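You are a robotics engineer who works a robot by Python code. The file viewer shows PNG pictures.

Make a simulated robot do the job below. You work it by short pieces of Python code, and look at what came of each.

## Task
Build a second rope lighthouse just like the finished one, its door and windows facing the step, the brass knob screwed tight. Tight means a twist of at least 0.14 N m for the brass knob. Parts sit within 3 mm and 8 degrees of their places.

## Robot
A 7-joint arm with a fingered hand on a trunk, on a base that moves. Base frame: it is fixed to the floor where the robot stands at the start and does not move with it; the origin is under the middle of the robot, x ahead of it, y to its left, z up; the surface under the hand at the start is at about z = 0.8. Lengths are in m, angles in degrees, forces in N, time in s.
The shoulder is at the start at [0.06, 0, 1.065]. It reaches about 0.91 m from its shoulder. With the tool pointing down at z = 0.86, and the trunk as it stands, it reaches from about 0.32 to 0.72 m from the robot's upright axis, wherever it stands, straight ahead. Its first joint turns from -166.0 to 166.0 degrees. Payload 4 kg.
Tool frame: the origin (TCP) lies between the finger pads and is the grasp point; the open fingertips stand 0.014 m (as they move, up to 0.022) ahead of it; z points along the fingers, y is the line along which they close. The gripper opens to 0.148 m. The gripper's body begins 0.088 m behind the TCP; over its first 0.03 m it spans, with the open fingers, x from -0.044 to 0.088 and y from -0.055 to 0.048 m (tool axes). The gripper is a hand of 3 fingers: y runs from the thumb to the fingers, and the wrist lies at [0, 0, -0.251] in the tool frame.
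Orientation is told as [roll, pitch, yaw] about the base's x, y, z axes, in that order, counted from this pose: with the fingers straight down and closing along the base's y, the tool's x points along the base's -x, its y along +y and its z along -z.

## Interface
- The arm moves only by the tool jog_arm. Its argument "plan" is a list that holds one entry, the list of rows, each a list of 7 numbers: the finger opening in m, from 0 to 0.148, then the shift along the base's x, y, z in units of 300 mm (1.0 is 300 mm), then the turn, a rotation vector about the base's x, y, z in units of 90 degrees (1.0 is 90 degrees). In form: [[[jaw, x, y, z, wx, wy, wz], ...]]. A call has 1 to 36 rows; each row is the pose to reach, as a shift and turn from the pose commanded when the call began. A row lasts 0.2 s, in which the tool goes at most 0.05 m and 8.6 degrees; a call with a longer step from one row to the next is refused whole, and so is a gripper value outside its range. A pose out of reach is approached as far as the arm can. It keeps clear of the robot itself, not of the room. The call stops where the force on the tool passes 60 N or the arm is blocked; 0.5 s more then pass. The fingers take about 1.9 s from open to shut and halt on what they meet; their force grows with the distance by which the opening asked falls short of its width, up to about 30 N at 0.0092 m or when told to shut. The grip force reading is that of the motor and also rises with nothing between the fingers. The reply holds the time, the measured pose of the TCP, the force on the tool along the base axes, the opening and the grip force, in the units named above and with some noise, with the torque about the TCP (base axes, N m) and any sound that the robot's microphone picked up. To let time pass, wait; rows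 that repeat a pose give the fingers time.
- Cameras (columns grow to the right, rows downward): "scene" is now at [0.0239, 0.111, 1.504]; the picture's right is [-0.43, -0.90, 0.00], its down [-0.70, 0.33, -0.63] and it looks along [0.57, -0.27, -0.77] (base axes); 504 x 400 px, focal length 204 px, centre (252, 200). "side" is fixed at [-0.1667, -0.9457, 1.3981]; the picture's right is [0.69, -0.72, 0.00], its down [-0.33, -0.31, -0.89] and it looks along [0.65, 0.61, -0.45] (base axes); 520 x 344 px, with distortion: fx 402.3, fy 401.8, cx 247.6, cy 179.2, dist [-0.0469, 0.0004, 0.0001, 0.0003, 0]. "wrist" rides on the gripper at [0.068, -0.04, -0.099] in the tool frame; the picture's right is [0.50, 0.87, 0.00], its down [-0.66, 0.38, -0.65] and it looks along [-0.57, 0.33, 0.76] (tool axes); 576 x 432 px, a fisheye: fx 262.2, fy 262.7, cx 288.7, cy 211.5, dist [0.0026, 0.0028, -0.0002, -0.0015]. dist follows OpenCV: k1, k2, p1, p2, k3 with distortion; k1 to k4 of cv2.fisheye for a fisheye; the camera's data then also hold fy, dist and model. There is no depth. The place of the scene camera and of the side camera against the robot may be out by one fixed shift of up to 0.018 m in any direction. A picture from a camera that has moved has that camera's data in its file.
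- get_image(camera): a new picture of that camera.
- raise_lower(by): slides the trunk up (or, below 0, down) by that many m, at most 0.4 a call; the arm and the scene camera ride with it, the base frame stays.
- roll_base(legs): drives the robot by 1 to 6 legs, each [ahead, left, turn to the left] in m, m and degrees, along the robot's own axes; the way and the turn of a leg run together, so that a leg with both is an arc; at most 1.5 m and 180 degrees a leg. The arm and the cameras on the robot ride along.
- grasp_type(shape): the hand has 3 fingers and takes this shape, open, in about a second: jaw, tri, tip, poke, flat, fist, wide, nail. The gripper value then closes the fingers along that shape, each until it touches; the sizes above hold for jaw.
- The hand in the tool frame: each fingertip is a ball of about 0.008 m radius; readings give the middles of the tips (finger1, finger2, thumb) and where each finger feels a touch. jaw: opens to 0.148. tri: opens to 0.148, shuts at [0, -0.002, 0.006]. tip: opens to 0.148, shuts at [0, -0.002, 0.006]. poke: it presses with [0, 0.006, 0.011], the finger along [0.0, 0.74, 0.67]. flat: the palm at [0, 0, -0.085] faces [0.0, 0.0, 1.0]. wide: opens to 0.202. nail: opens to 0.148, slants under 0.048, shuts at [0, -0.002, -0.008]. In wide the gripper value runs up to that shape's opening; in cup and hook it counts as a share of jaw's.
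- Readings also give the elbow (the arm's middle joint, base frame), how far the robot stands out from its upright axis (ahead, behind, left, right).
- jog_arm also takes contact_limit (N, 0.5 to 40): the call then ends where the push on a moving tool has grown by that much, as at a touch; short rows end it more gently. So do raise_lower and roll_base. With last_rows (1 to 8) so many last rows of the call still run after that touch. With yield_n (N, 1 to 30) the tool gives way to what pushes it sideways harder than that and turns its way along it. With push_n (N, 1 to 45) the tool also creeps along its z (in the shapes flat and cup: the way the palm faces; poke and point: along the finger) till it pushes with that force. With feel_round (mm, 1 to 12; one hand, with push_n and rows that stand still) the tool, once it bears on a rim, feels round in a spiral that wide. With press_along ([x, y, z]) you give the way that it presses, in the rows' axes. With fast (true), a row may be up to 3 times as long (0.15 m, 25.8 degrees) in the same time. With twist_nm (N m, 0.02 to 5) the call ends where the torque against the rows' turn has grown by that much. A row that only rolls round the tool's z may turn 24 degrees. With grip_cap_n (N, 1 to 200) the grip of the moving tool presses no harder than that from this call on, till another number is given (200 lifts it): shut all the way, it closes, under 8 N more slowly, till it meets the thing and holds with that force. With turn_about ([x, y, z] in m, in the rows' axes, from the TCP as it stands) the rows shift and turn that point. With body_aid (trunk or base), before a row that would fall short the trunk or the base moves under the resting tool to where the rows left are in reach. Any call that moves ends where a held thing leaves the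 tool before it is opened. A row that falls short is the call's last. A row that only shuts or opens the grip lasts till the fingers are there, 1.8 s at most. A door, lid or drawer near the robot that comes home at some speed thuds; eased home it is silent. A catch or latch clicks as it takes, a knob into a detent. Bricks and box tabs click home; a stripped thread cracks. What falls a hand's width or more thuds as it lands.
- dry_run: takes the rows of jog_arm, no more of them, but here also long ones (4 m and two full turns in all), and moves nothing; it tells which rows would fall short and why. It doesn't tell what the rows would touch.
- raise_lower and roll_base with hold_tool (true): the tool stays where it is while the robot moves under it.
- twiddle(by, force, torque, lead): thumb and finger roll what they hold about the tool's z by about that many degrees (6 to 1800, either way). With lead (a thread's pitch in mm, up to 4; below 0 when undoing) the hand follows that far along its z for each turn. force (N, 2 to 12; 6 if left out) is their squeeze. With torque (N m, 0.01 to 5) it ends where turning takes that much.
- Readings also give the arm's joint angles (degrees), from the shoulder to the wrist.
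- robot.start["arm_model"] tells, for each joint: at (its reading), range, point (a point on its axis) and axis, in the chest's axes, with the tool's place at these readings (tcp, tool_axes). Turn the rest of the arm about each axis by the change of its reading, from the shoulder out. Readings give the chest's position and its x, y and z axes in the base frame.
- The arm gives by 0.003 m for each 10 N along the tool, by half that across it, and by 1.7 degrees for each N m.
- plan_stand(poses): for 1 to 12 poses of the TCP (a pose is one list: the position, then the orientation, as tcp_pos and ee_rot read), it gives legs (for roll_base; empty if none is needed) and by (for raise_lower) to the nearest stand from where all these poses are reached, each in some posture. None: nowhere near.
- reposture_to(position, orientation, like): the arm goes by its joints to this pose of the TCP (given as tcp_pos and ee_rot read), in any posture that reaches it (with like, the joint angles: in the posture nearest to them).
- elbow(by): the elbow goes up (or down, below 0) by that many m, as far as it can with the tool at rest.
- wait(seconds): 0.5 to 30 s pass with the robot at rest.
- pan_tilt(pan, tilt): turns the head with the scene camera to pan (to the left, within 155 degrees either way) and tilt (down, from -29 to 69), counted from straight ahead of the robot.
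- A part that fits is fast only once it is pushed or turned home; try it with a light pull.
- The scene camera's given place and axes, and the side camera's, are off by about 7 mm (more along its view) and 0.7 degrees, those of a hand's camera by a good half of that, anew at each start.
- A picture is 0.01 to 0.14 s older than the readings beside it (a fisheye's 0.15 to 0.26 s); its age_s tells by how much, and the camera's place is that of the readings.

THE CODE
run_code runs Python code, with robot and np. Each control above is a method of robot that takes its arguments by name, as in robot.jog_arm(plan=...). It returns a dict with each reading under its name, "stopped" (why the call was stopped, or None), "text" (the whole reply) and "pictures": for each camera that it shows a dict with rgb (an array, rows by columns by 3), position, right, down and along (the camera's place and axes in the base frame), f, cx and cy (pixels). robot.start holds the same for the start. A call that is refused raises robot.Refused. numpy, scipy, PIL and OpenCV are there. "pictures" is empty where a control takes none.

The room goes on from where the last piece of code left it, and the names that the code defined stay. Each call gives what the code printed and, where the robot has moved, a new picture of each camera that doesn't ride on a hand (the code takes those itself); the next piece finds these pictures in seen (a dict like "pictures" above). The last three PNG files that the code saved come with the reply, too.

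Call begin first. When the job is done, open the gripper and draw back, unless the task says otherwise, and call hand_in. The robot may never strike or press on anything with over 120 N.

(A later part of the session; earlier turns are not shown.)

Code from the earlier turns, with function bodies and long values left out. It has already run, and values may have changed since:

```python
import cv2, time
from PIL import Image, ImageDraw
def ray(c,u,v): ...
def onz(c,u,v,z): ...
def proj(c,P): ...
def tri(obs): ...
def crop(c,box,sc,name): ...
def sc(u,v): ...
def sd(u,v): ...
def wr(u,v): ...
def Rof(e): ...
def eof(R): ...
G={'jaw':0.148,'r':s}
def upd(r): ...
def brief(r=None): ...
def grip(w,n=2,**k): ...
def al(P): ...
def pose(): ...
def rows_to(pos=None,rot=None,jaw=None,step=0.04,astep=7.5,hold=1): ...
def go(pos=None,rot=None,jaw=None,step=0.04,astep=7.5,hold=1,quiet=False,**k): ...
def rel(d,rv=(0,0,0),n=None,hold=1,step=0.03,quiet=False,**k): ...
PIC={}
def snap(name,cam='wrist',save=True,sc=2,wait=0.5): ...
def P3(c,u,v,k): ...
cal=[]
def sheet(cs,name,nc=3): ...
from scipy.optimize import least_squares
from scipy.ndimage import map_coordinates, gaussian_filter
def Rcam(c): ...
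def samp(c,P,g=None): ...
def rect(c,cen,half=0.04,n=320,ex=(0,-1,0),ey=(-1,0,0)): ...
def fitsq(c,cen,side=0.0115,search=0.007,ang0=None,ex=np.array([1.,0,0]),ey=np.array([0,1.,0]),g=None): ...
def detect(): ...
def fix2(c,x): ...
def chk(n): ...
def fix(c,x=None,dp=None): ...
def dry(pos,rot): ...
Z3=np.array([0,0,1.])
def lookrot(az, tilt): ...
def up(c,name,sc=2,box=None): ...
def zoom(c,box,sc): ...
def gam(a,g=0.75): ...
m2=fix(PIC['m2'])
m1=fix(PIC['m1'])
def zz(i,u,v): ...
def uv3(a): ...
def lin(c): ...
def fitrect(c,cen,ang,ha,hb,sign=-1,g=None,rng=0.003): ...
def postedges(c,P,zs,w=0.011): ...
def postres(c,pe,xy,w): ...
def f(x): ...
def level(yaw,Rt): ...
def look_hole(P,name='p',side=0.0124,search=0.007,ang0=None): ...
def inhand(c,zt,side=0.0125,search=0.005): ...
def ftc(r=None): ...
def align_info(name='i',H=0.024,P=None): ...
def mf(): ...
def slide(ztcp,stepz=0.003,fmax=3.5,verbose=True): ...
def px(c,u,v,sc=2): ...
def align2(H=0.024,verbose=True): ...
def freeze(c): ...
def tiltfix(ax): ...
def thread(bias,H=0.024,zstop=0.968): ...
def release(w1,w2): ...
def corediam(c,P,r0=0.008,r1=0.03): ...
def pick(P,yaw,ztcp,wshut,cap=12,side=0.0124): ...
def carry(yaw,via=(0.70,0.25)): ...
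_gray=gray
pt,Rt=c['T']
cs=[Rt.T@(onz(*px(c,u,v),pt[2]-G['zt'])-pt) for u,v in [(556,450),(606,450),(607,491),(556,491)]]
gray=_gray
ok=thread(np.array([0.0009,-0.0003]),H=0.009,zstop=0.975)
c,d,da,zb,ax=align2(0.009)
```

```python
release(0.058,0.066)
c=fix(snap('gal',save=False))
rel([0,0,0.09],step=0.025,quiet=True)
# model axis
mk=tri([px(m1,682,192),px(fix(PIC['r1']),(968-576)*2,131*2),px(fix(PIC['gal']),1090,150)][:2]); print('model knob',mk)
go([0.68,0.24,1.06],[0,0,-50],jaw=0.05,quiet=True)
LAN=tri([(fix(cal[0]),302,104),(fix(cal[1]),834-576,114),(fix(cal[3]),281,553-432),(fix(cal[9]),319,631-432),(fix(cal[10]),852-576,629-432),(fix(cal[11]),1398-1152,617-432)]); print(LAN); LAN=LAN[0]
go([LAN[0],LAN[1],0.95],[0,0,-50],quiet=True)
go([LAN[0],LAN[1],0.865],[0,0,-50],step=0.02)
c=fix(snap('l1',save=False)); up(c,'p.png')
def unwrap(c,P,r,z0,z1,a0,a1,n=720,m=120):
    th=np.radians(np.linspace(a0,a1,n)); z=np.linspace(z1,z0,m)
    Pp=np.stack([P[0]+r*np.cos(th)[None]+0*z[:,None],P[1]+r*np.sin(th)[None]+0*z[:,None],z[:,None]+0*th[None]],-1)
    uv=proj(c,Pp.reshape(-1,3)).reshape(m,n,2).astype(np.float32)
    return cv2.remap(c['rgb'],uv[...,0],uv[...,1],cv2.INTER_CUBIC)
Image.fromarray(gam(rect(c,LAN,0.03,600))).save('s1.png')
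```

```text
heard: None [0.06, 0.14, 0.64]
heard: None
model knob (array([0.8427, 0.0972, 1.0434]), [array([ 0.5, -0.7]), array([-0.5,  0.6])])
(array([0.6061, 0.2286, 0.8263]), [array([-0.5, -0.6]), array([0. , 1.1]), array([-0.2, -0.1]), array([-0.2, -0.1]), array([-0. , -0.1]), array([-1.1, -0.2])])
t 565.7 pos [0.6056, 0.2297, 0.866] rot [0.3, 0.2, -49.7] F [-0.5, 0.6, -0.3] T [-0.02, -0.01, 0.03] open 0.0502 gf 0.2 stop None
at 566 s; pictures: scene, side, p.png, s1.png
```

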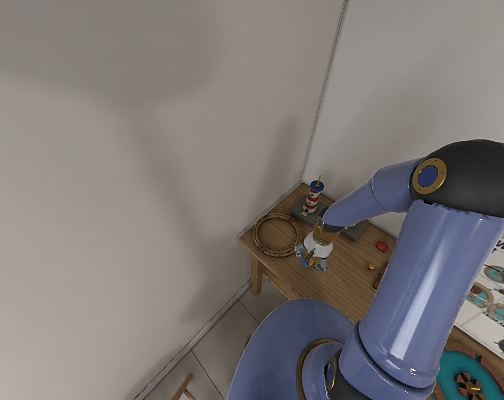

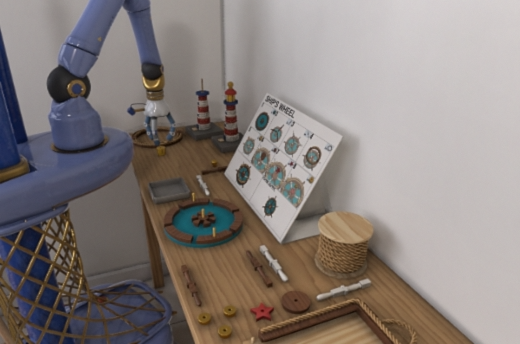

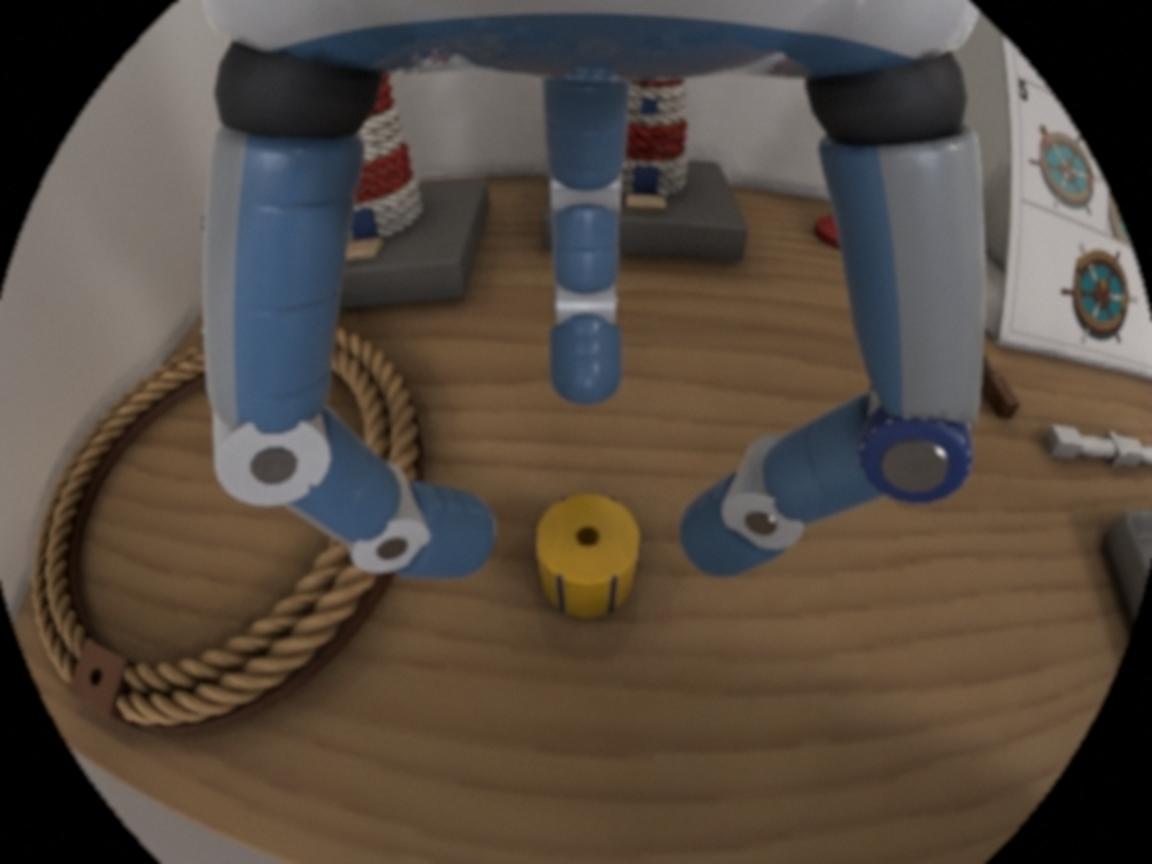

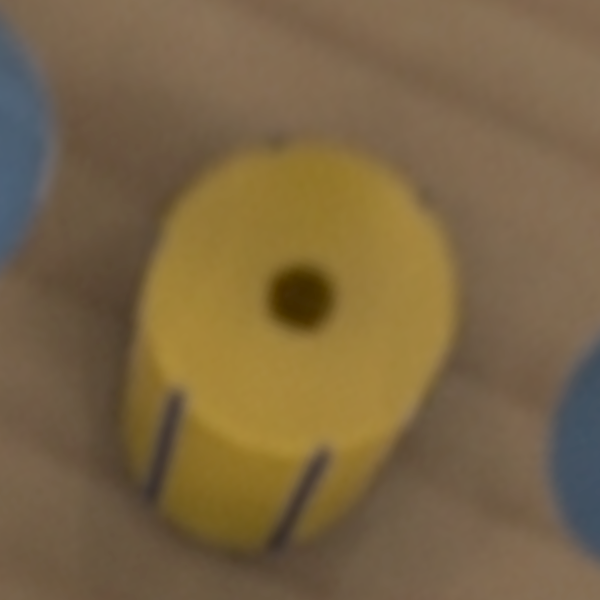

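```python
_fitsq=fitsq
def fitcirc(c,cen,side=0.0066,search=0.005,ang0=None,ex=np.array([1.,0,0]),ey=np.array([0,1.,0]),g=None):
    g=gray(c) if g is None else g
    h=search+side*1.2; res=0.0002; t=np.arange(-h,h+1e-9,res)
    I=samp(c,np.array(cen)+t[None,:,None]*ex+t[:,None,None]*ey,g)
    def at(x,y): return map_coordinates(I,[(y+h)/res,(x+h)/res],order=1,mode='nearest')
    th=np.radians(np.arange(0,360,15)); cs,sn=np.cos(th),np.sin(th)
    gx,gy=[a.ravel() for a in np.meshgrid(np.arange(-search,search,0.0004),np.arange(-search,search,0.0004))]
    R=side/2; dd=at(np.add.outer(gx,(R+.001)*cs),np.add.outer(gy,(R+.001)*sn))-at(np.add.outer(gx,(R-.001)*cs),np.add.outer(gy,(R-.001)*sn))
    sc_=(np.sign(dd)*np.sqrt(abs(dd))).mean(1); i=sc_.argmax(); p=np.array([gx[i],gy[i],R]); w=np.linspace(-0.0015,0.0015,31)
    for it in range(3):
        pr=at(p[0]+np.outer(cs,p[2]+w),p[1]+np.outer(sn,p[2]+w)); d=np.maximum(np.gradient(pr,axis=1),0); d=np.maximum(d-0.4*d.max(1,keepdims=True),0)+1e-9
        rr=p[2]+d@w/d.sum(1); X=p[0]+rr*cs;Y=p[1]+rr*sn
        o=least_squares(lambda q:(np.hypot(X-q[0],Y-q[1])-q[2])*1000,p,loss='soft_l1',f_scale=0.2,x_scale=1e-3);p=o.x
    return np.array(cen)+p[0]*ex+p[1]*ey,0.0,2*p[2],float(np.sqrt(np.mean(o.fun**2))),sc_[i]
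fitsq=fitcirc
ob=[]
for cc in [fix(cal[i]) for i in (0,1,2,3,4,5,6,7,8,9,10,11,12)]+[c]:
    Q,_,sd,e,_=fitcirc(cc,LAN,search=0.003); ob.append((cc,*proj(cc,Q)[0]))
LAN,e=tri(ob); print(LAN,np.abs(e).max(),sd)
_inhand=inhand
def inhand(c,zt,side=0.0066,search=0.005): return _inhand(c,zt,side,search)
c=pick(LAN,-51.5,0.823,0.01,cap=10,side=0.0066)
assert c is not None
up(c,'g.png')
G['R_grasp']=c['T'][1]
carry(-49.1,via=(0.70,0.26))
c,d,da,zb,ax=align_info(H=LAN[2]-0.8); up(c,'p.png'); print(ftc())
```

```text
[0.6063 0.2287 0.8259] 1.2 0.006571045178703192
hole [0.6065 0.2285 0.8259] ang 0.0 side 6.57 err 0.05 tcp [0.6054 0.2294 0.8658] [  0.43   0.07 -49.74]
hole [0.6063 0.2274 0.8259] ang 0.0 side 6.67 err 0.05 tcp [0.6063 0.2261 0.8462] [ -0.08   0.08 -51.34]
hole [0.6075 0.2277 0.8259] ang 0.0 side 6.76 err 0.04 tcp [0.608  0.2278 0.821 ] [ -0.16   0.   -51.37]
pre-grip residual [ 1.1384 -0.19    0.    ] 0.0011287900628728106
0.0264 10.4 [[0.0136, 0.0094, 0.0059], [-0.0133, 0.0097, 0.0056], [0.0009, -0.0133, 0.0052]] [-0.01, -0.17, 0.43]
zt -0.005457812038679693 (array([-0.0006,  0.0027, -0.0055]), np.float64(38.63040668423139), np.float64(0.0068178523945074), 0.05000214971266203) (array([0.0003, 0.0024]), np.float64(0.020846703998531405))
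t 579.0 pos [0.8566, 0.2734, 1.0748] rot [0.3, -0.2, -49.0] F [-0.1, -0.8, -0.2] T [-0.01, 0.01, 0.02] open 0.0268 gf 9.9 stop None
step dp [-1.1986 -0.5466] q [-0.7663  3.2557 -5.4578] side 6.74 e 0.04 | bottom z 1.0545 need [-2.4953 -1.1286] dyaw 29.8 tilt [0.5076 0.0773] F [0.18, -0.08, -0.57]
(array([0.0003, 0.0025]), np.float64(0.020908444903237823))
at 579 s; pictures: scene, side, g.png, p.png
```

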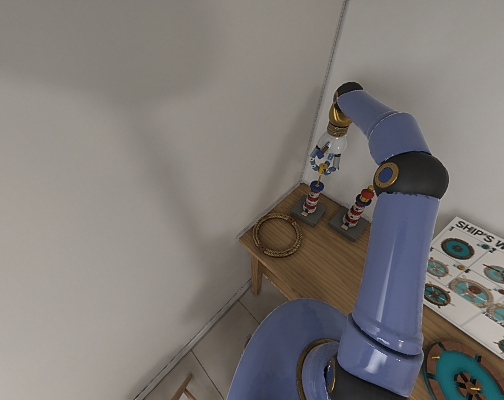

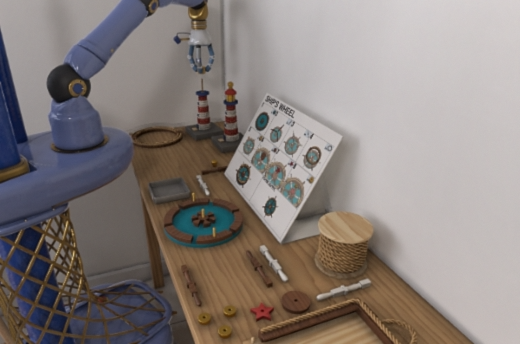

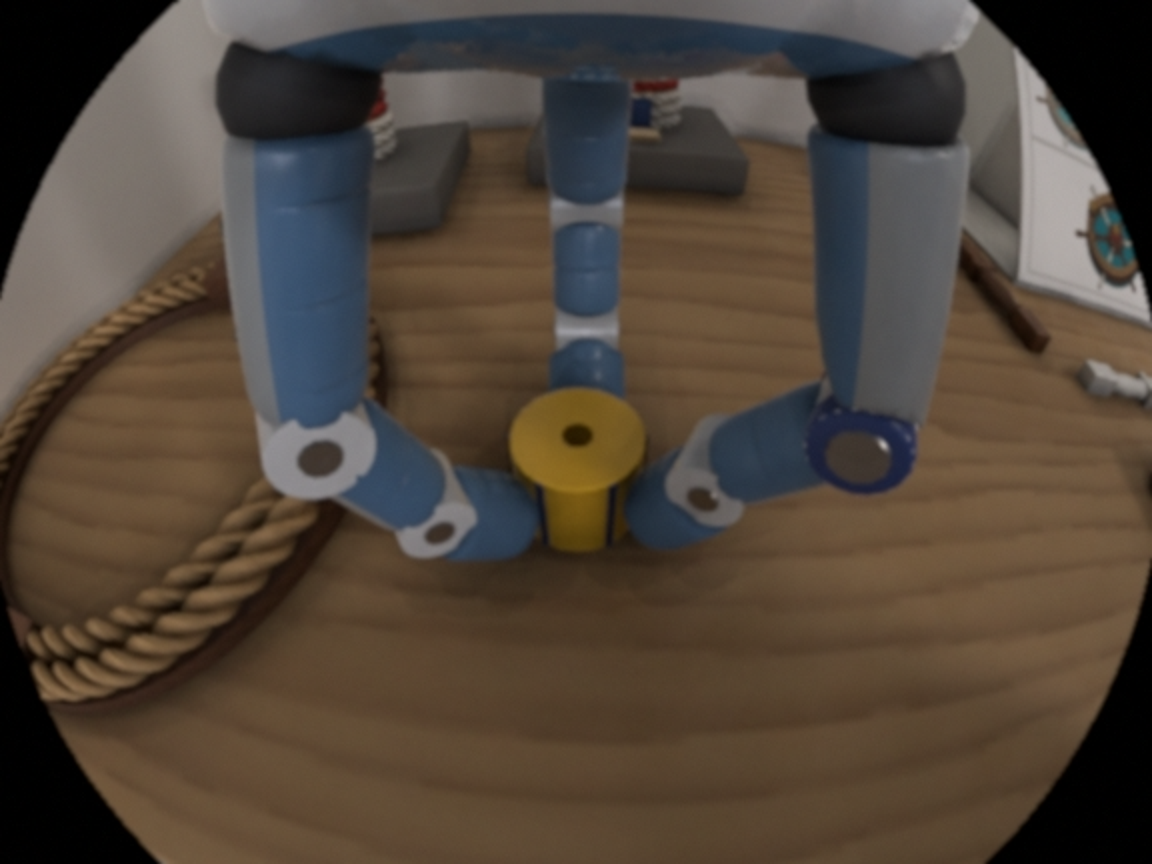

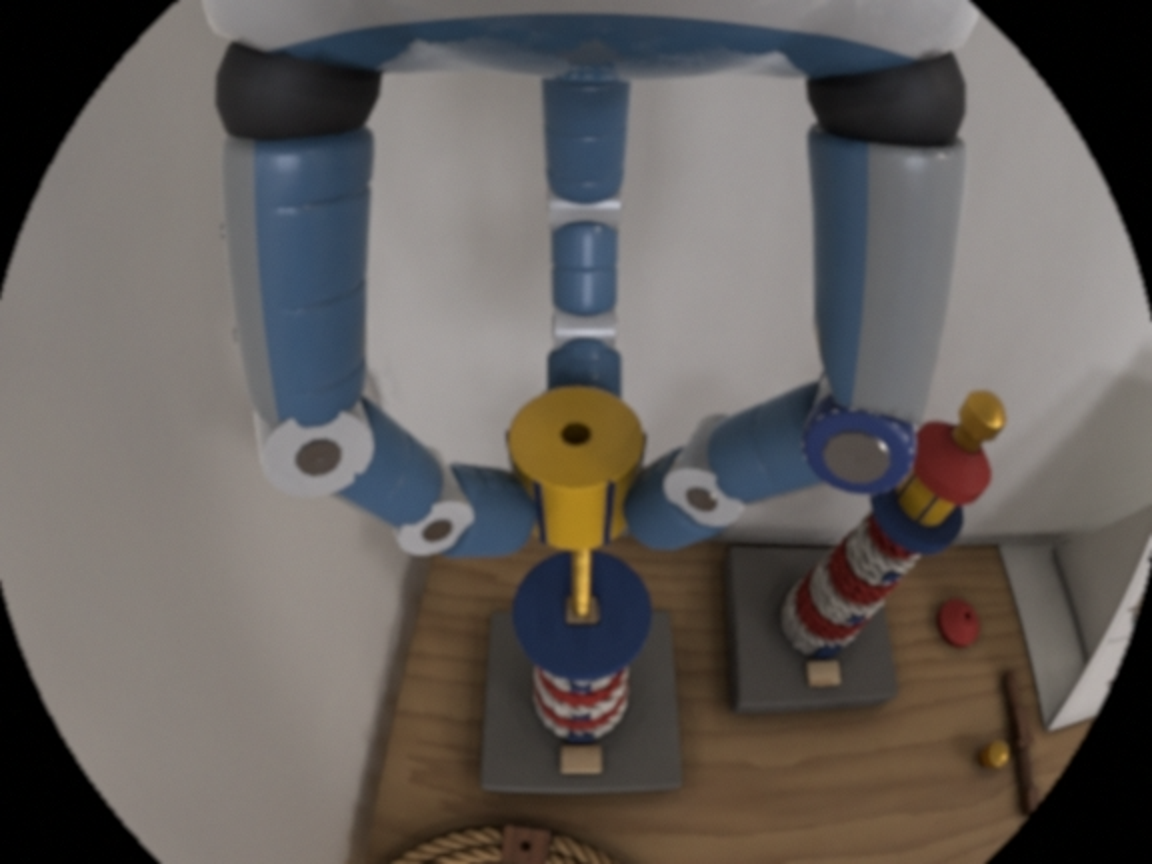

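```python
def thread_round(bias,H,yaw,z0=1.038,zstop=1.024,fmax=2.0):
    c,d,da,zb,ax=align2(H); e=d+bias
    dy=yaw-eof(c['T'][1])[2]
    r=rel([e[0],e[1],z0-zb],tiltfix(ax)+[0,0,dy],step=0.005,quiet=True)
    for it in range(5):
        c,d,da,zb,ax=align2(H); e=d+bias
        if np.linalg.norm(e)<0.00035: break
        rel([e[0]*0.8,e[1]*0.8,0],quiet=True)
    F=mf(); z=zb
    while z>zstop:
        lat=np.clip(F[:2]*0.0003*(np.abs(F[:2])>0.45),-0.0005,0.0005)
        rel([lat[0],lat[1],-0.0013],hold=1,quiet=True); z-=0.0013; F=mf(); print('%.4f'%z,G['r']['tcp_pos'],F,G['r']['wrist_torque'])
        if F[2]>fmax: align2(H); return False
    align2(H); return True
freeze(c); HL=0.026
ok=thread_round(np.array([0.0009,-0.0003]),HL,-47.3); print(ok)
up(fix(PIC['i']),'p.png',3,(168,20,408,330))
```

```text
frozen [-0.7663  3.2557 -5.4578] 41.055034815411005 0.0067434029759689765 0.04132824923914265
dp [-1.1656 -0.3991] zb 1.0543 need [-2.5236 -1.3128] dyaw 29.8 tilt [0.5  0.08] F [-0.17, -0.55, -0.33]
dp [ 0.0075 -0.0977] zb 1.0392 need [-1.2558  0.9826] dyaw 28.4 tilt [ 0.08 -0.02] F [0.14, -0.14, -0.08]
dp [-0.0059 -0.092 ] zb 1.0392 need [-1.239   0.9759] dyaw 28.4 tilt [ 0.08 -0.02] F [0.04, 0.15, -0.35]
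dp [0.1307 0.3395] zb 1.0380 need [-1.062  -0.0161] dyaw 28.3 tilt [ 0.05 -0.02] F [0.22, 0.04, -0.1]
dp [-0.1952 -0.1039] zb 1.0375 need [-1.0916  1.2521] dyaw 28.3 tilt [-0.04  0.05] F [0.04, -0.11, -0.32]
dp [ 0.2159 -0.3228] zb 1.0398 need [-0.1746 -0.0799] dyaw 28.3 tilt [ 0.14 -0.04] F [0.23, -0.19, -0.51]
1.0385 [0.8564, 0.2715, 1.0581] [ 0.31 -0.35 -0.48] [0.03, 0.03, 0.0]
1.0372 [0.8561, 0.2709, 1.0563] [-0.15  0.27 -0.1 ] [0.03, 0.03, -0.01]
1.0359 [0.8551, 0.272, 1.0558] [ 0.01  0.01 -0.66] [0.0, 0.0, 0.02]
1.0346 [0.8553, 0.2715, 1.0536] [-0.06  0.21 -0.44] [-0.01, 0.01, 0.0]
1.0333 [0.855, 0.2721, 1.0522] [ 0.34 -0.35 -0.39] [0.05, 0.0, 0.03]
1.0320 [0.8551, 0.2722, 1.0519] [ 0.25 -0.11 -0.23] [-0.02, -0.02, -0.01]
1.0307 [0.8554, 0.2721, 1.0508] [ 0.18  0.1  -0.45] [-0.01, 0.0, 0.02]
1.0294 [0.8554, 0.2727, 1.0488] [ 0.16 -0.32 -0.32] [0.01, -0.01, -0.01]
1.0281 [0.8552, 0.2702, 1.0475] [-0.05  0.07 -0.16] [-0.01, 0.01, 0.01]
1.0268 [0.8551, 0.2715, 1.0463] [ 0.33 -0.09 -0.04] [-0.01, 0.03, 0.01]
1.0255 [0.8559, 0.2713, 1.045] [-0.46  0.26 -0.61] [0.0, -0.06, -0.02]
1.0242 [0.8554, 0.2719, 1.0441] [-0.02  0.23  0.25] [-0.01, -0.01, 0.01]
1.0229 [0.8546, 0.2718, 1.043] [ 0.06 -0.13 -0.21] [0.0, 0.0, -0.01]
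dp [0.0234 1.1811] zb 1.0219 need [-1.0242  0.0642] dyaw 28.4 tilt [ 0.04 -0.06] F [0.22, -0.15, 0.09]
True
at 601 s; pictures: scene, side, p.png
```

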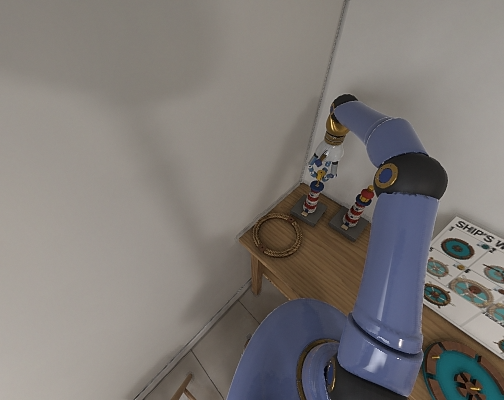

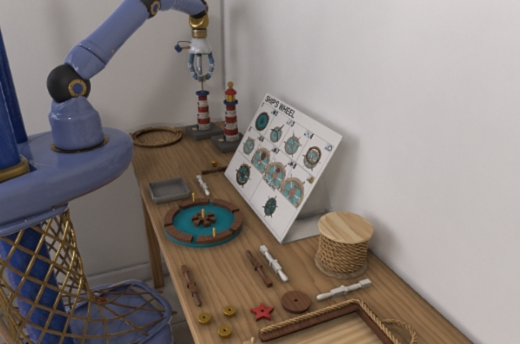

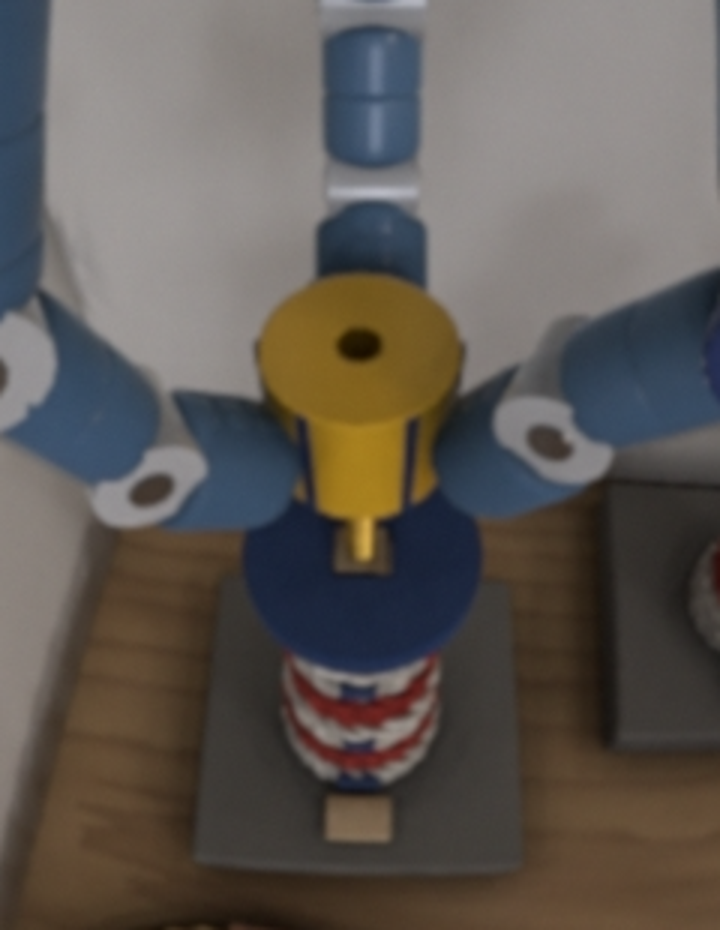

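```python
F=slide(1.005,verbose=False); print(F,G['r']['tcp_pos'])
F=slide(0.995,stepz=0.001,fmax=1.2); c,d,da,zb,ax=align2(HL)
assert zb<0.984
release(0.035,0.05)
c=fix(snap('lan',save=False)); up(c,'g.png',2)
rel([0,0,0.075],step=0.025,quiet=True)
ROOF,e=tri([px(fix(PIC['lan']),*( (1152-2*proj(c,[0.795,-0.03,0.815])[0][0]-1),(864-2*proj(c,[0.795,-0.03,0.815])[0][1]-1))),px(m2,1048,601),px(m1,872,569)][1:]); print(ROOF,e,al(ROOF))
ROOF,e=tri([px(m2,1048,601),px(m1,872,569),px(fix(PIC['gal']),1045,560),(fix(cal[1]),1110-576,146)]); print(ROOF,e,al(ROOF))
KN,e=tri([px(m1,958,700),(fix(cal[2]),1631-1152,46),(fix(cal[10]),684-576,444-432),(fix(cal[0]),369,260)]); print(KN,e)
```

```text
[-0.18  0.14 -0.34] [0.8557, 0.2719, 1.0043]
0 [0.8556, 0.2728, 1.0029] [0.49 0.37 0.03]
1 [0.8559, 0.2719, 1.0023] [ 0.24 -0.29  0.12]
2 [0.8553, 0.2718, 1.0006] [ 0.02 -0.05 -0.24]
3 [0.8555, 0.2719, 1.0002] [ 0.35 -0.65 -0.39]
4 [0.8563, 0.2723, 0.999] [-0.19  0.27 -0.11]
5 [0.8563, 0.2724, 0.9986] [0.38 0.24 2.04]
dp [ 0.2703 -0.7213] zb 0.9785 need [-2.6134  0.2813] dyaw 28.2 tilt [0.05 0.  ] F [-0.01, -0.18, 2.33]
heard: None [-0.05, 0.06, 0.99]
heard: None
[ 0.7985 -0.0737  0.797 ] [array([-0.4, -1.2]), array([0.6, 1.2])] [0.7625 0.2481]
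[ 0.774  -0.0228  0.8341] [array([-2.8,  1.2]), array([2.3, 2. ]), array([ 4.8, -2.5]), array([-0.3,  4.2])] [0.7199 0.2853]
[0.6679 0.0057 0.8195] [array([-0.6, -0.3]), array([-0.2,  0.7]), array([-2.2,  0.2]), array([-0., -1.])]
at 626 s; pictures: scene, side, g.png
```

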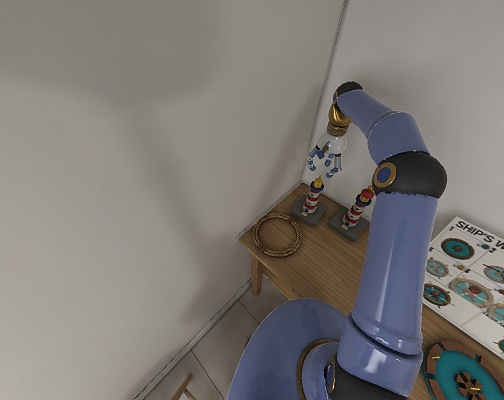

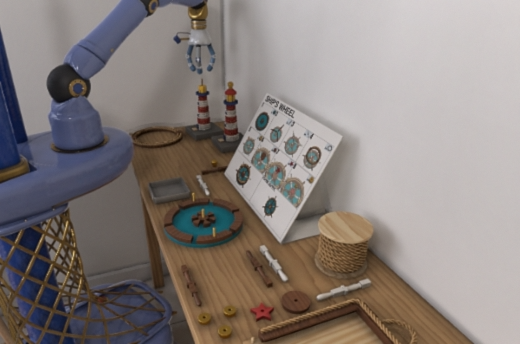

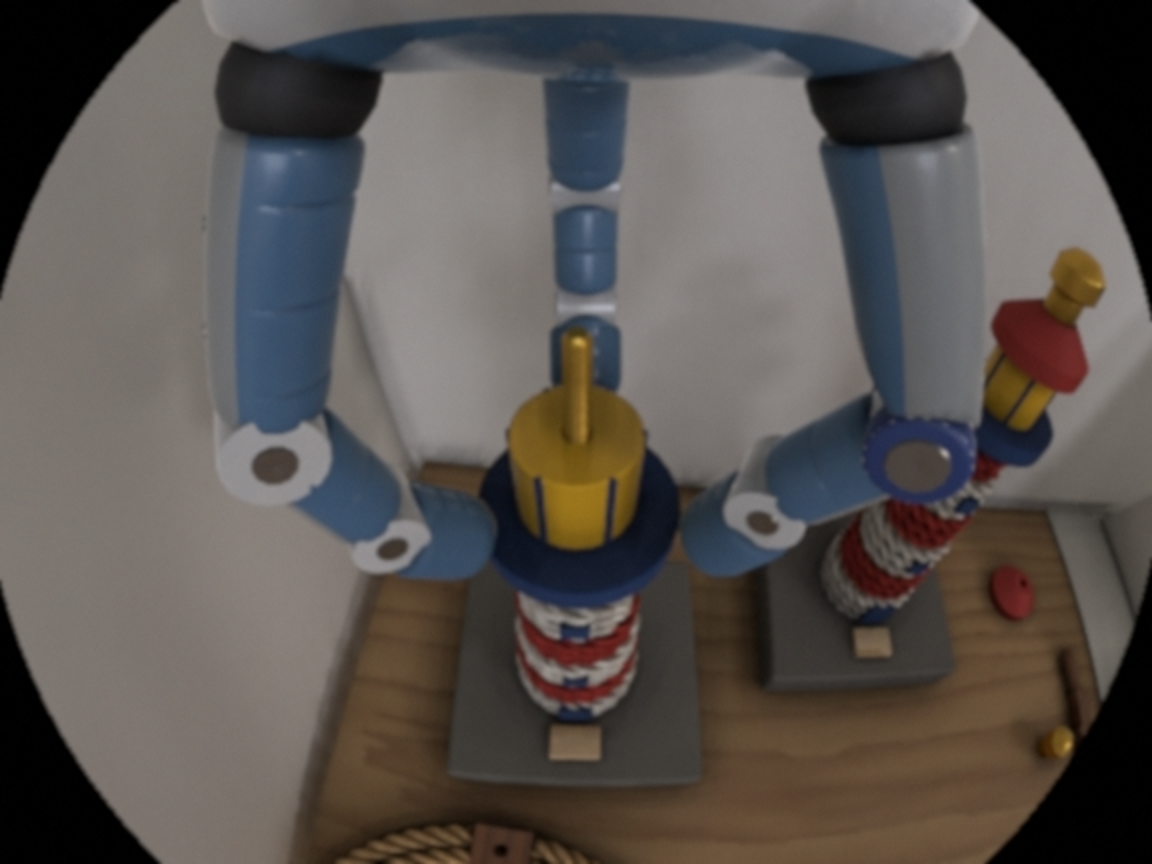

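```python
go([0.72,0.22,1.08],[0,0,-53.3],jaw=0.10,quiet=True)
go([0.68,0.05,1.0],[0,0,-53.3],quiet=True)
c=fix(snap('n1',save=False)); up(c,'p.png')
go([0.70,0.015,0.89],[0,0,-53.3],step=0.02,contact_limit=3)
c=fix(snap('n2',save=False)); up(c,'g.png')
```

```text
t 634.7 pos [0.6979, 0.0147, 0.8873] rot [0.2, 0.1, -53.3] F [0.3, 0.5, 0.2] T [-0.01, 0.03, 0.0] open 0.0979 gf 0.1 stop None
at 635 s; pictures: scene, side, p.png, g.png
```

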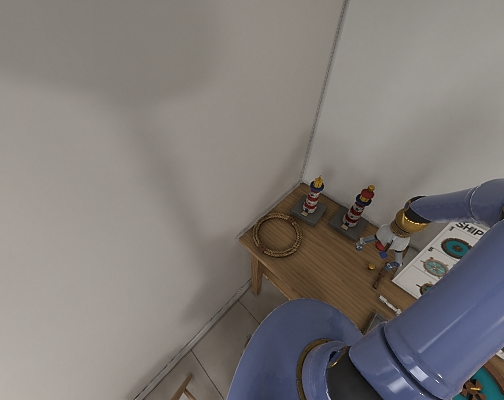

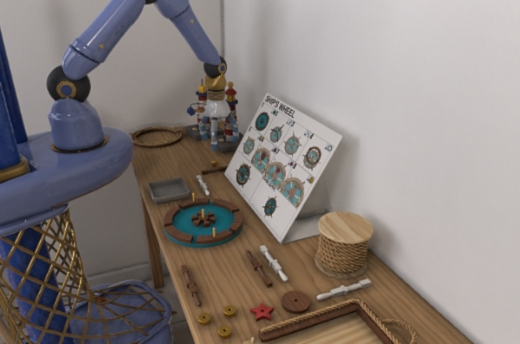

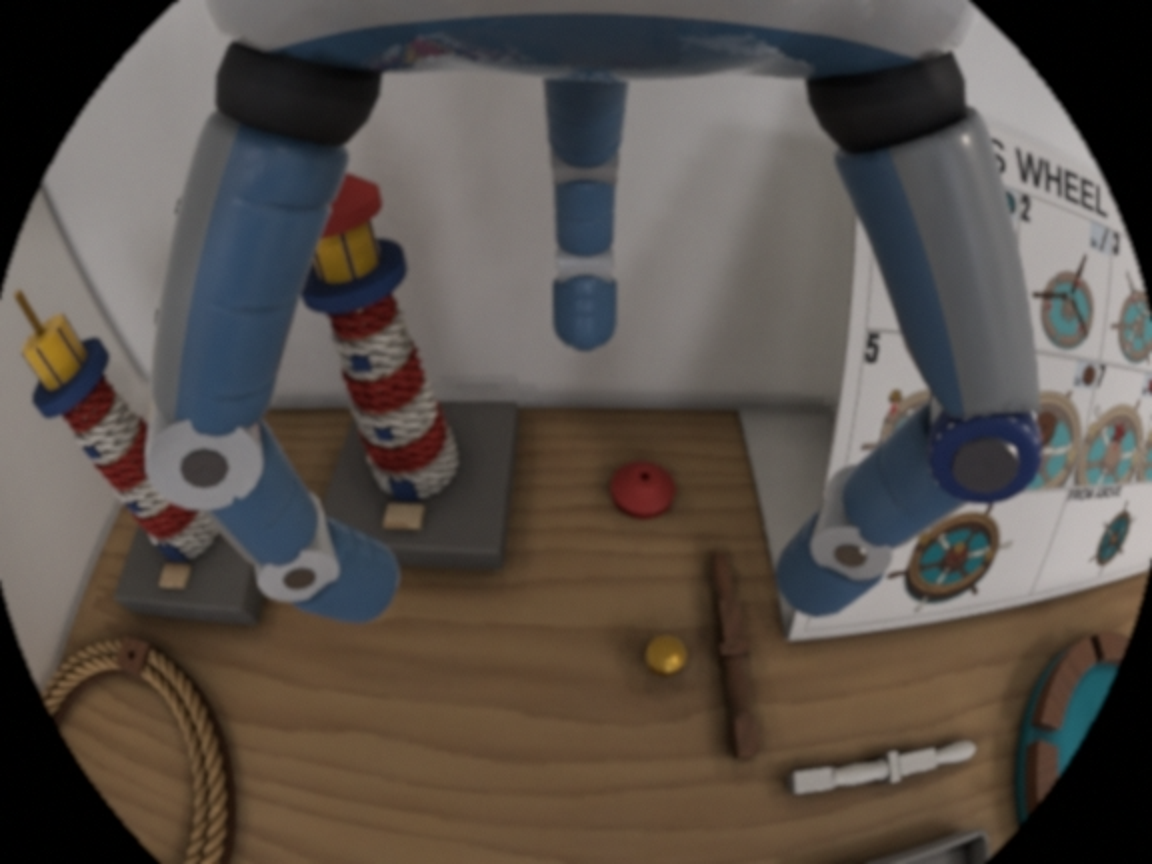

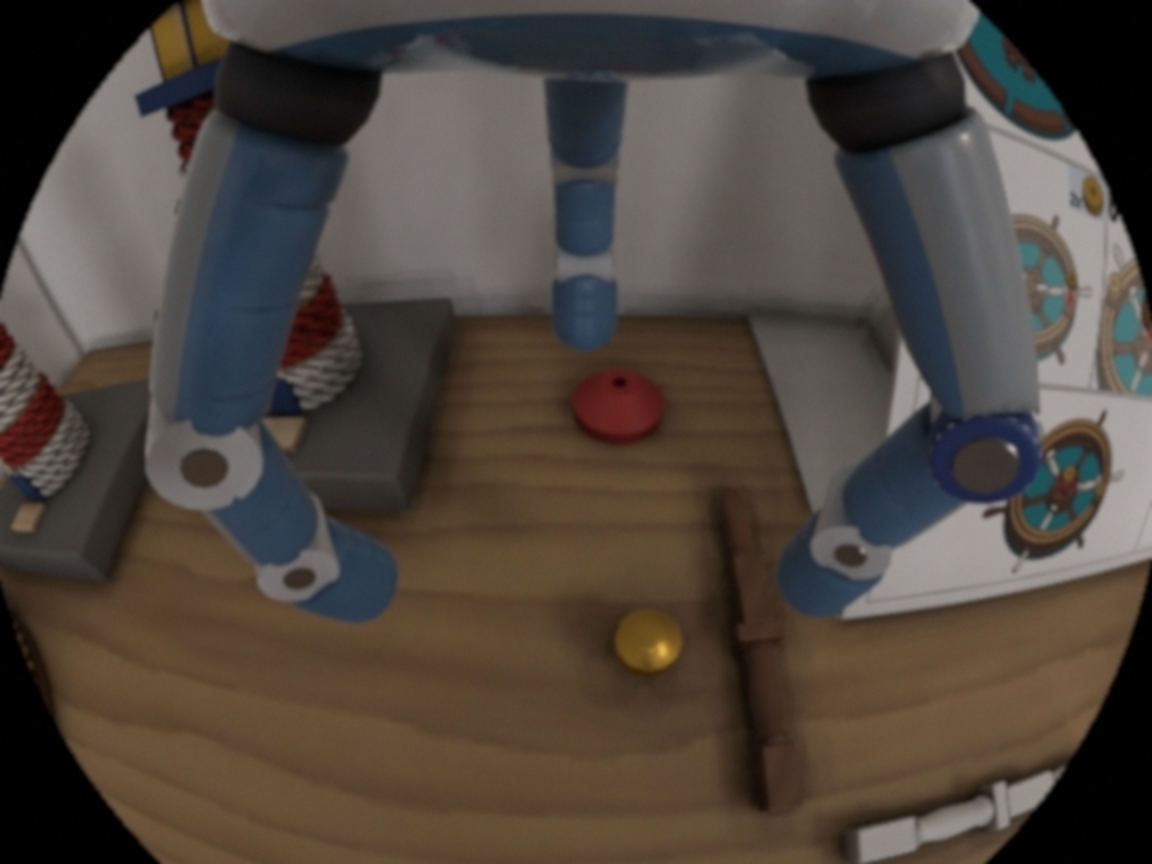

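```python
n1=fix(PIC['n1']);n2=c
ROOF,e=tri([px(n1,645,476),px(n2,620,382),px(m1,872,569),px(m2,1048,601)]); print(ROOF,e,al(ROOF))
for n,o in dict(signcorner=[px(n1,790,640),px(n2,841,617)],signback=[px(n1,739,410),px(n2,750,317)],slabFR=[px(n1,503,553),px(n2,408,481)],slabBR=[px(n1,517,403),px(n2,452,299)],knob=[px(n1,666,654),px(n2,649,641),px(m1,958,700)],spokeend=[px(n1,720,552),px(n2,732,490)],spokeend2=[px(n1,745,755),px(n2,782,805)]).items():
    P,e=tri(o); print(n,P,al(P),np.abs(e).max())
print('back edge',al(onz(*px(n2,620,317),0.8)),al(onz(*px(n1,620,408),0.8)))
print('model',al(mk[0]))
# side-on view of the model top
def sideview(c,P,z0,z1,hw=0.035,res=0.0001):
    v=np.r_[P[:2]-c['position'][:2],0]; v/=np.linalg.norm(v); t=np.array([v[1],-v[0],0])
    xs=np.arange(-hw,hw,res); zs=np.arange(z1,z0,-res)
    Pp=np.r_[P[:2],0]+xs[None,:,None]*t+zs[:,None,None]*Z3
    uv=proj(c,Pp.reshape(-1,3)).reshape(len(zs),len(xs),2).astype(np.float32)
    im=cv2.remap(c['rgb'],uv[...,0],uv[...,1],cv2.INTER_CUBIC); im=gam(im).copy()
    for z in np.arange(np.ceil(z0*100)/100,z1,0.01):
        y=int((z1-z)/res); cv2.line(im,(0,y),(60,y),(255,0,0),1); cv2.putText(im,'%.2f'%z,(0,y-3),0,0.6,(255,0,0),1)
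    return im
Image.fromarray(np.hstack([sideview(m1,mk[0],0.96,1.06),sideview(fix(PIC['gal']),mk[0],0.96,1.06)])).save('s1.png')
```

```text
[ 0.7834 -0.0424  0.8182] [array([-0.2,  0.1]), array([-0.1, -0.3]), array([1.9, 0.6]), array([-1.3, -0.7])] [0.7363 0.271 ]
signcorner [ 0.6453 -0.0733  0.802 ] [0.6217 0.188 ] 0.5
signback [ 0.8169 -0.149   0.8054] [0.8092 0.1863] 0.4
slabFR [0.7675 0.063  0.8171] [0.68   0.3614] 0.8
slabBR [0.8735 0.0153 0.8272] [0.7962 0.3595] 0.3
knob [0.6697 0.0037 0.8176] [0.6137 0.2683] 0.5
spokeend [ 0.7182 -0.0655  0.802 ] [0.6855 0.2239] 0.2
spokeend2 [ 0.5992 -0.0097  0.8115] [0.5541 0.2281] 0.7
back edge [0.8136 0.2649] [0.8164 0.282 ]
model [0.7355 0.4226]
at 635 s; pictures: s1.png
```

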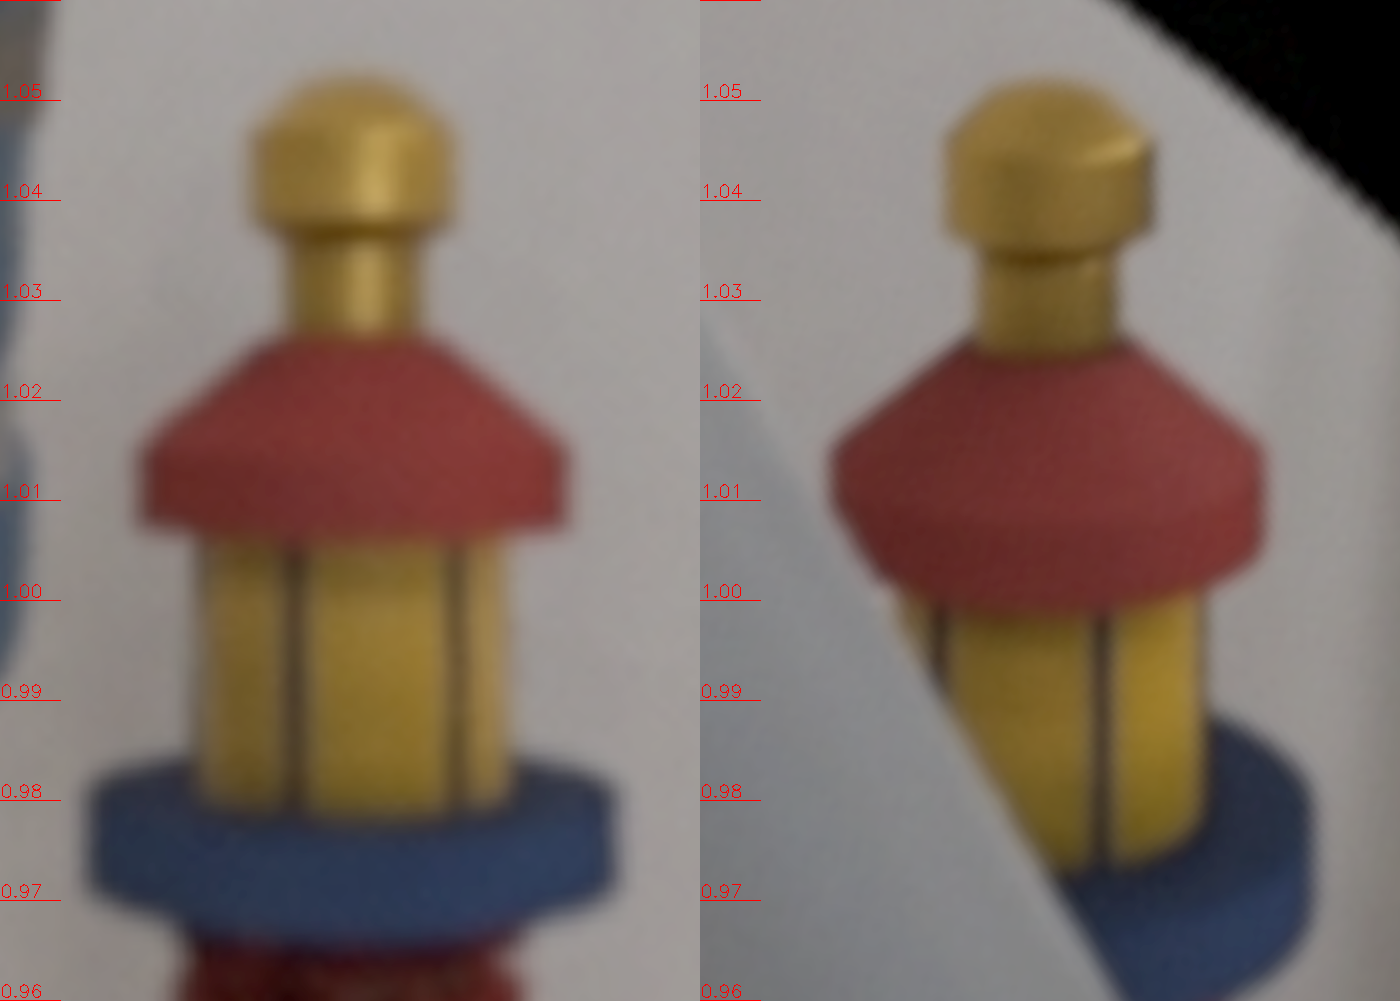

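```python
go([0.70,0.01,0.90],[0,0,-98.3],jaw=0.058)
go([ROOF[0],ROOF[1],0.87],[0,0,-98.3],step=0.01,contact_limit=3)
def gray(c): return c['rgb'][...,0].astype(float)
c,Q,a=look_hole(ROOF,side=0.0066,search=0.005); up(c,'p.png'); n3=c
ob=[]
for cc in (n1,n2,n3):
    Q_=fitcirc(cc,ROOF,search=0.004)[0]; ob.append((cc,*proj(cc,Q_)[0]))
print(tri(ob))
```

```text
t 637.0 pos [0.7012, 0.0099, 0.9033] rot [0.3, 0.2, -98.4] F [-0.2, 0.5, -0.1] T [-0.02, 0.01, 0.0] open 0.0582 gf 0.1 stop None
t 641.5 pos [0.7837, -0.0426, 0.8685] rot [-0.1, -0.3, -98.2] F [0.6, -0.2, 0.1] T [0.0, 0.01, 0.04] open 0.0581 gf 0.1 stop None
hole [ 0.7824 -0.0407  0.8182] ang 0.0 side 6.32 err 0.04 tcp [ 0.7837 -0.0429  0.8677] [  0.09  -0.18 -98.09]
(array([ 0.7822, -0.041 ,  0.8192]), [array([0.2, 0.1]), array([ 0.4, -0.5]), array([-0.6,  1.1])])
at 642 s; pictures: scene, side, p.png
```

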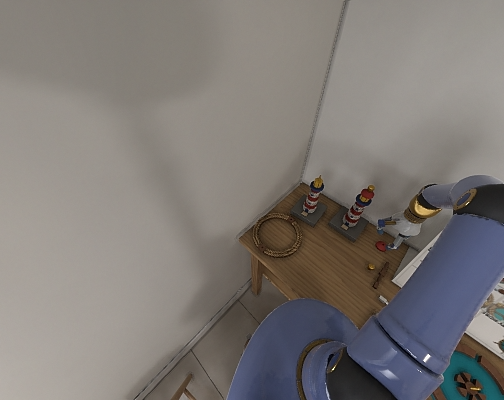

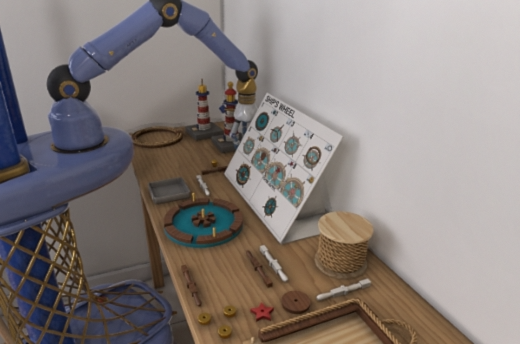

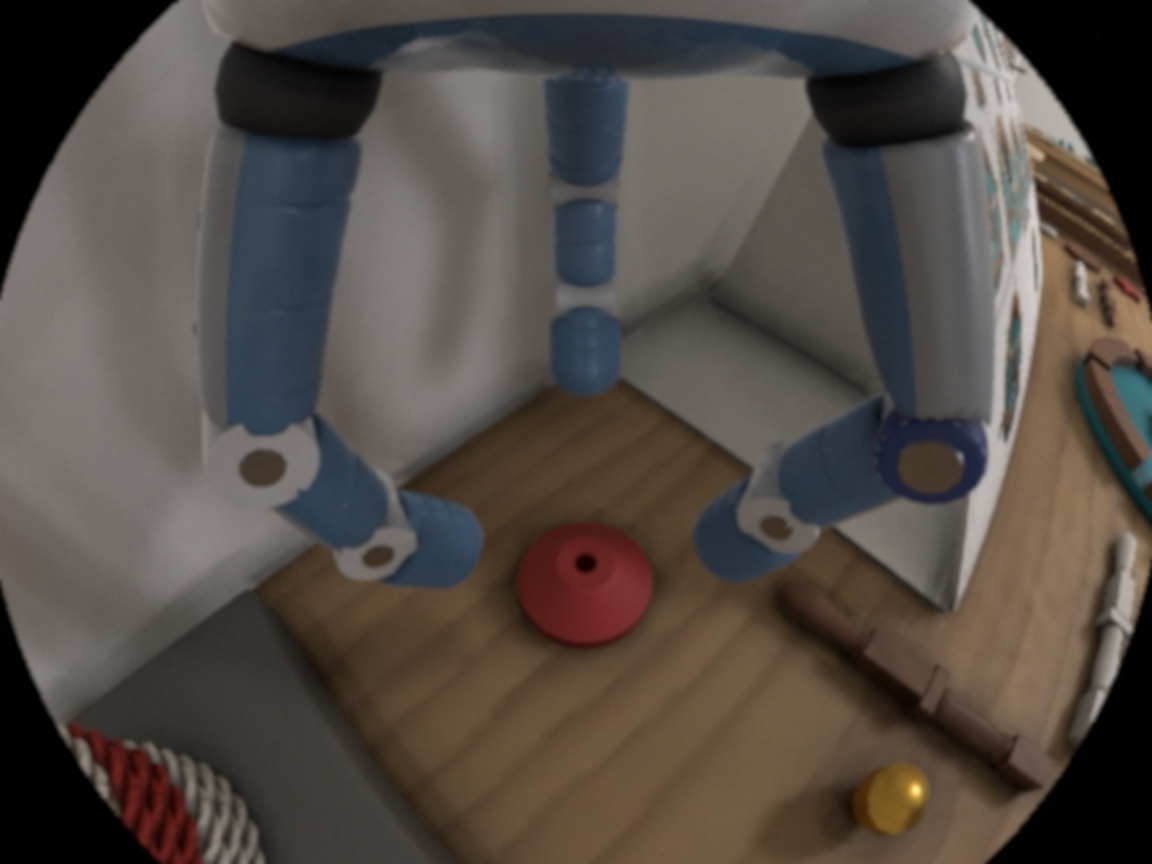

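```python
ROOF=np.array([0.7823,-0.0409,0.819])
d=ROOF-c['T'][0]; r=rel([d[0],d[1],0.835-c['T'][0][2]],level(-98.3,c['T'][1]),step=0.008,contact_limit=3); assert not r['stopped']
c,Q,a=look_hole(ROOF,side=0.0066,search=0.004)
d=Q-c['T'][0]; r=rel([d[0],d[1],0.8195-c['T'][0][2]],level(-98.3,c['T'][1]),step=0.006,contact_limit=3); assert not r['stopped']
c,Q2,a=look_hole(ROOF,side=0.0066,search=0.004)
d=Q2-c['T'][0]; rel([d[0],d[1],0],level(-98.3,c['T'][1]),quiet=True)
for i in range(12):
    rel([0,0,-0.001],quiet=True); F=mf(); print(G['r']['tcp_pos'],F,G['r'].get('touch'))
    if F[2]>1.0: break
c,Q3,a=look_hole(ROOF,side=0.0066,search=0.004)
r=grip(0.02,n=3,grip_cap_n=6); print(r['opening'],r['grasp_force'],r.get('touch'),r['fingertips'],r['mean force'])
c=fix(snap('g',save=False)); pt,Rt=c['T']; up(c,'g.png')
G['zt']=pt[2]-0.819; G['axis']=Rt.T@[0,0,-1.]; print(G['zt'],inhand(c,G['zt']),ftc())
rel([0,0,0.010],step=0.003)
c=fix(snap('t',save=False)); print(inhand(c,G['zt']),ftc(),G['r'].get('touch'),G['r']['opening']); up(c,'p.png')
```

```text
t 643.8 pos [0.7824, -0.0403, 0.8349] rot [-0.1, -0.4, -98.2] F [0.5, 0.1, 0.3] T [0.01, 0.02, 0.02] open 0.0581 gf 0.0 stop None
hole [ 0.7818 -0.0412  0.819 ] ang 0.0 side 6.46 err 0.04 tcp [ 0.7823 -0.0409  0.8354] [  0.02  -0.33 -98.19]
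t 645.3 pos [0.7801, -0.0405, 0.8191] rot [-0.3, 0.2, -98.1] F [0.2, -0.5, -0.9] T [0.04, -0.02, -0.01] open 0.0581 gf 0.1 stop None
hole [ 0.781  -0.0405  0.819 ] ang 0.0 side 6.45 err 0.03 tcp [ 0.781  -0.0403  0.8194] [ -0.24   0.32 -98.06]
[0.7812, -0.0426, 0.8188] [-0.18 -0.16  0.03] None
[0.7809, -0.0404, 0.8176] [ 0.18  0.21 -0.02] None
[0.7812, -0.0404, 0.8171] [-0.18  0.47 -0.09] None
[0.7815, -0.0402, 0.8153] [0.28 0.27 0.35] None
[0.7815, -0.04, 0.8147] [-0.22  0.03  2.42] [[0.0322, 0.0181, 0.0152], None, None]
hole [ 0.7815 -0.0405  0.819 ] ang 0.0 side 6.54 err 0.05 tcp [ 0.7813 -0.041   0.8148] [ -0.03  -0.03 -98.57]
0.0395 5.9 [[0.0187, 0.0125, 0.0062], [-0.0188, 0.0099, 0.007], [-0.0018, -0.02, 0.0058]] [[0.0221, 0.0122, 0.005], [-0.0237, 0.0134, 0.0059], [0.0003, -0.0257, 0.0048]] [0.31, 0.3, 2.1]
-0.00422713732805069 (array([-0.0009,  0.0007, -0.0042]), np.float64(81.41104333507518), np.float64(0.006524018298883627), 0.04539324172751667) (array([-0.0014,  0.0005]), np.float64(0.026223804493475358))
t 655.5 pos [0.7818, -0.0417, 0.8253] rot [0.0, -0.3, -98.6] F [1.0, -0.1, 1.0] T [-0.05, -0.05, 0.0] open 0.0293 gf 5.0 stop stopped in row 5: the held thing left the tool; the commanded pose is now the measured one
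(array([ 0.0061, -0.0051, -0.0042]), np.float64(81.35803763199773), np.float64(0.005801084454027188), 0.03425939774355017) (array([ 0.0004, -0.0015]), np.float64(0.017496812891149273)) [[0.0124, 0.0093, 0.0124], [-0.0135, 0.0046, 0.0125], [-0.0009, -0.0138, 0.0101]] 0.0294
at 656 s; pictures: scene, side, g.png, p.png
```

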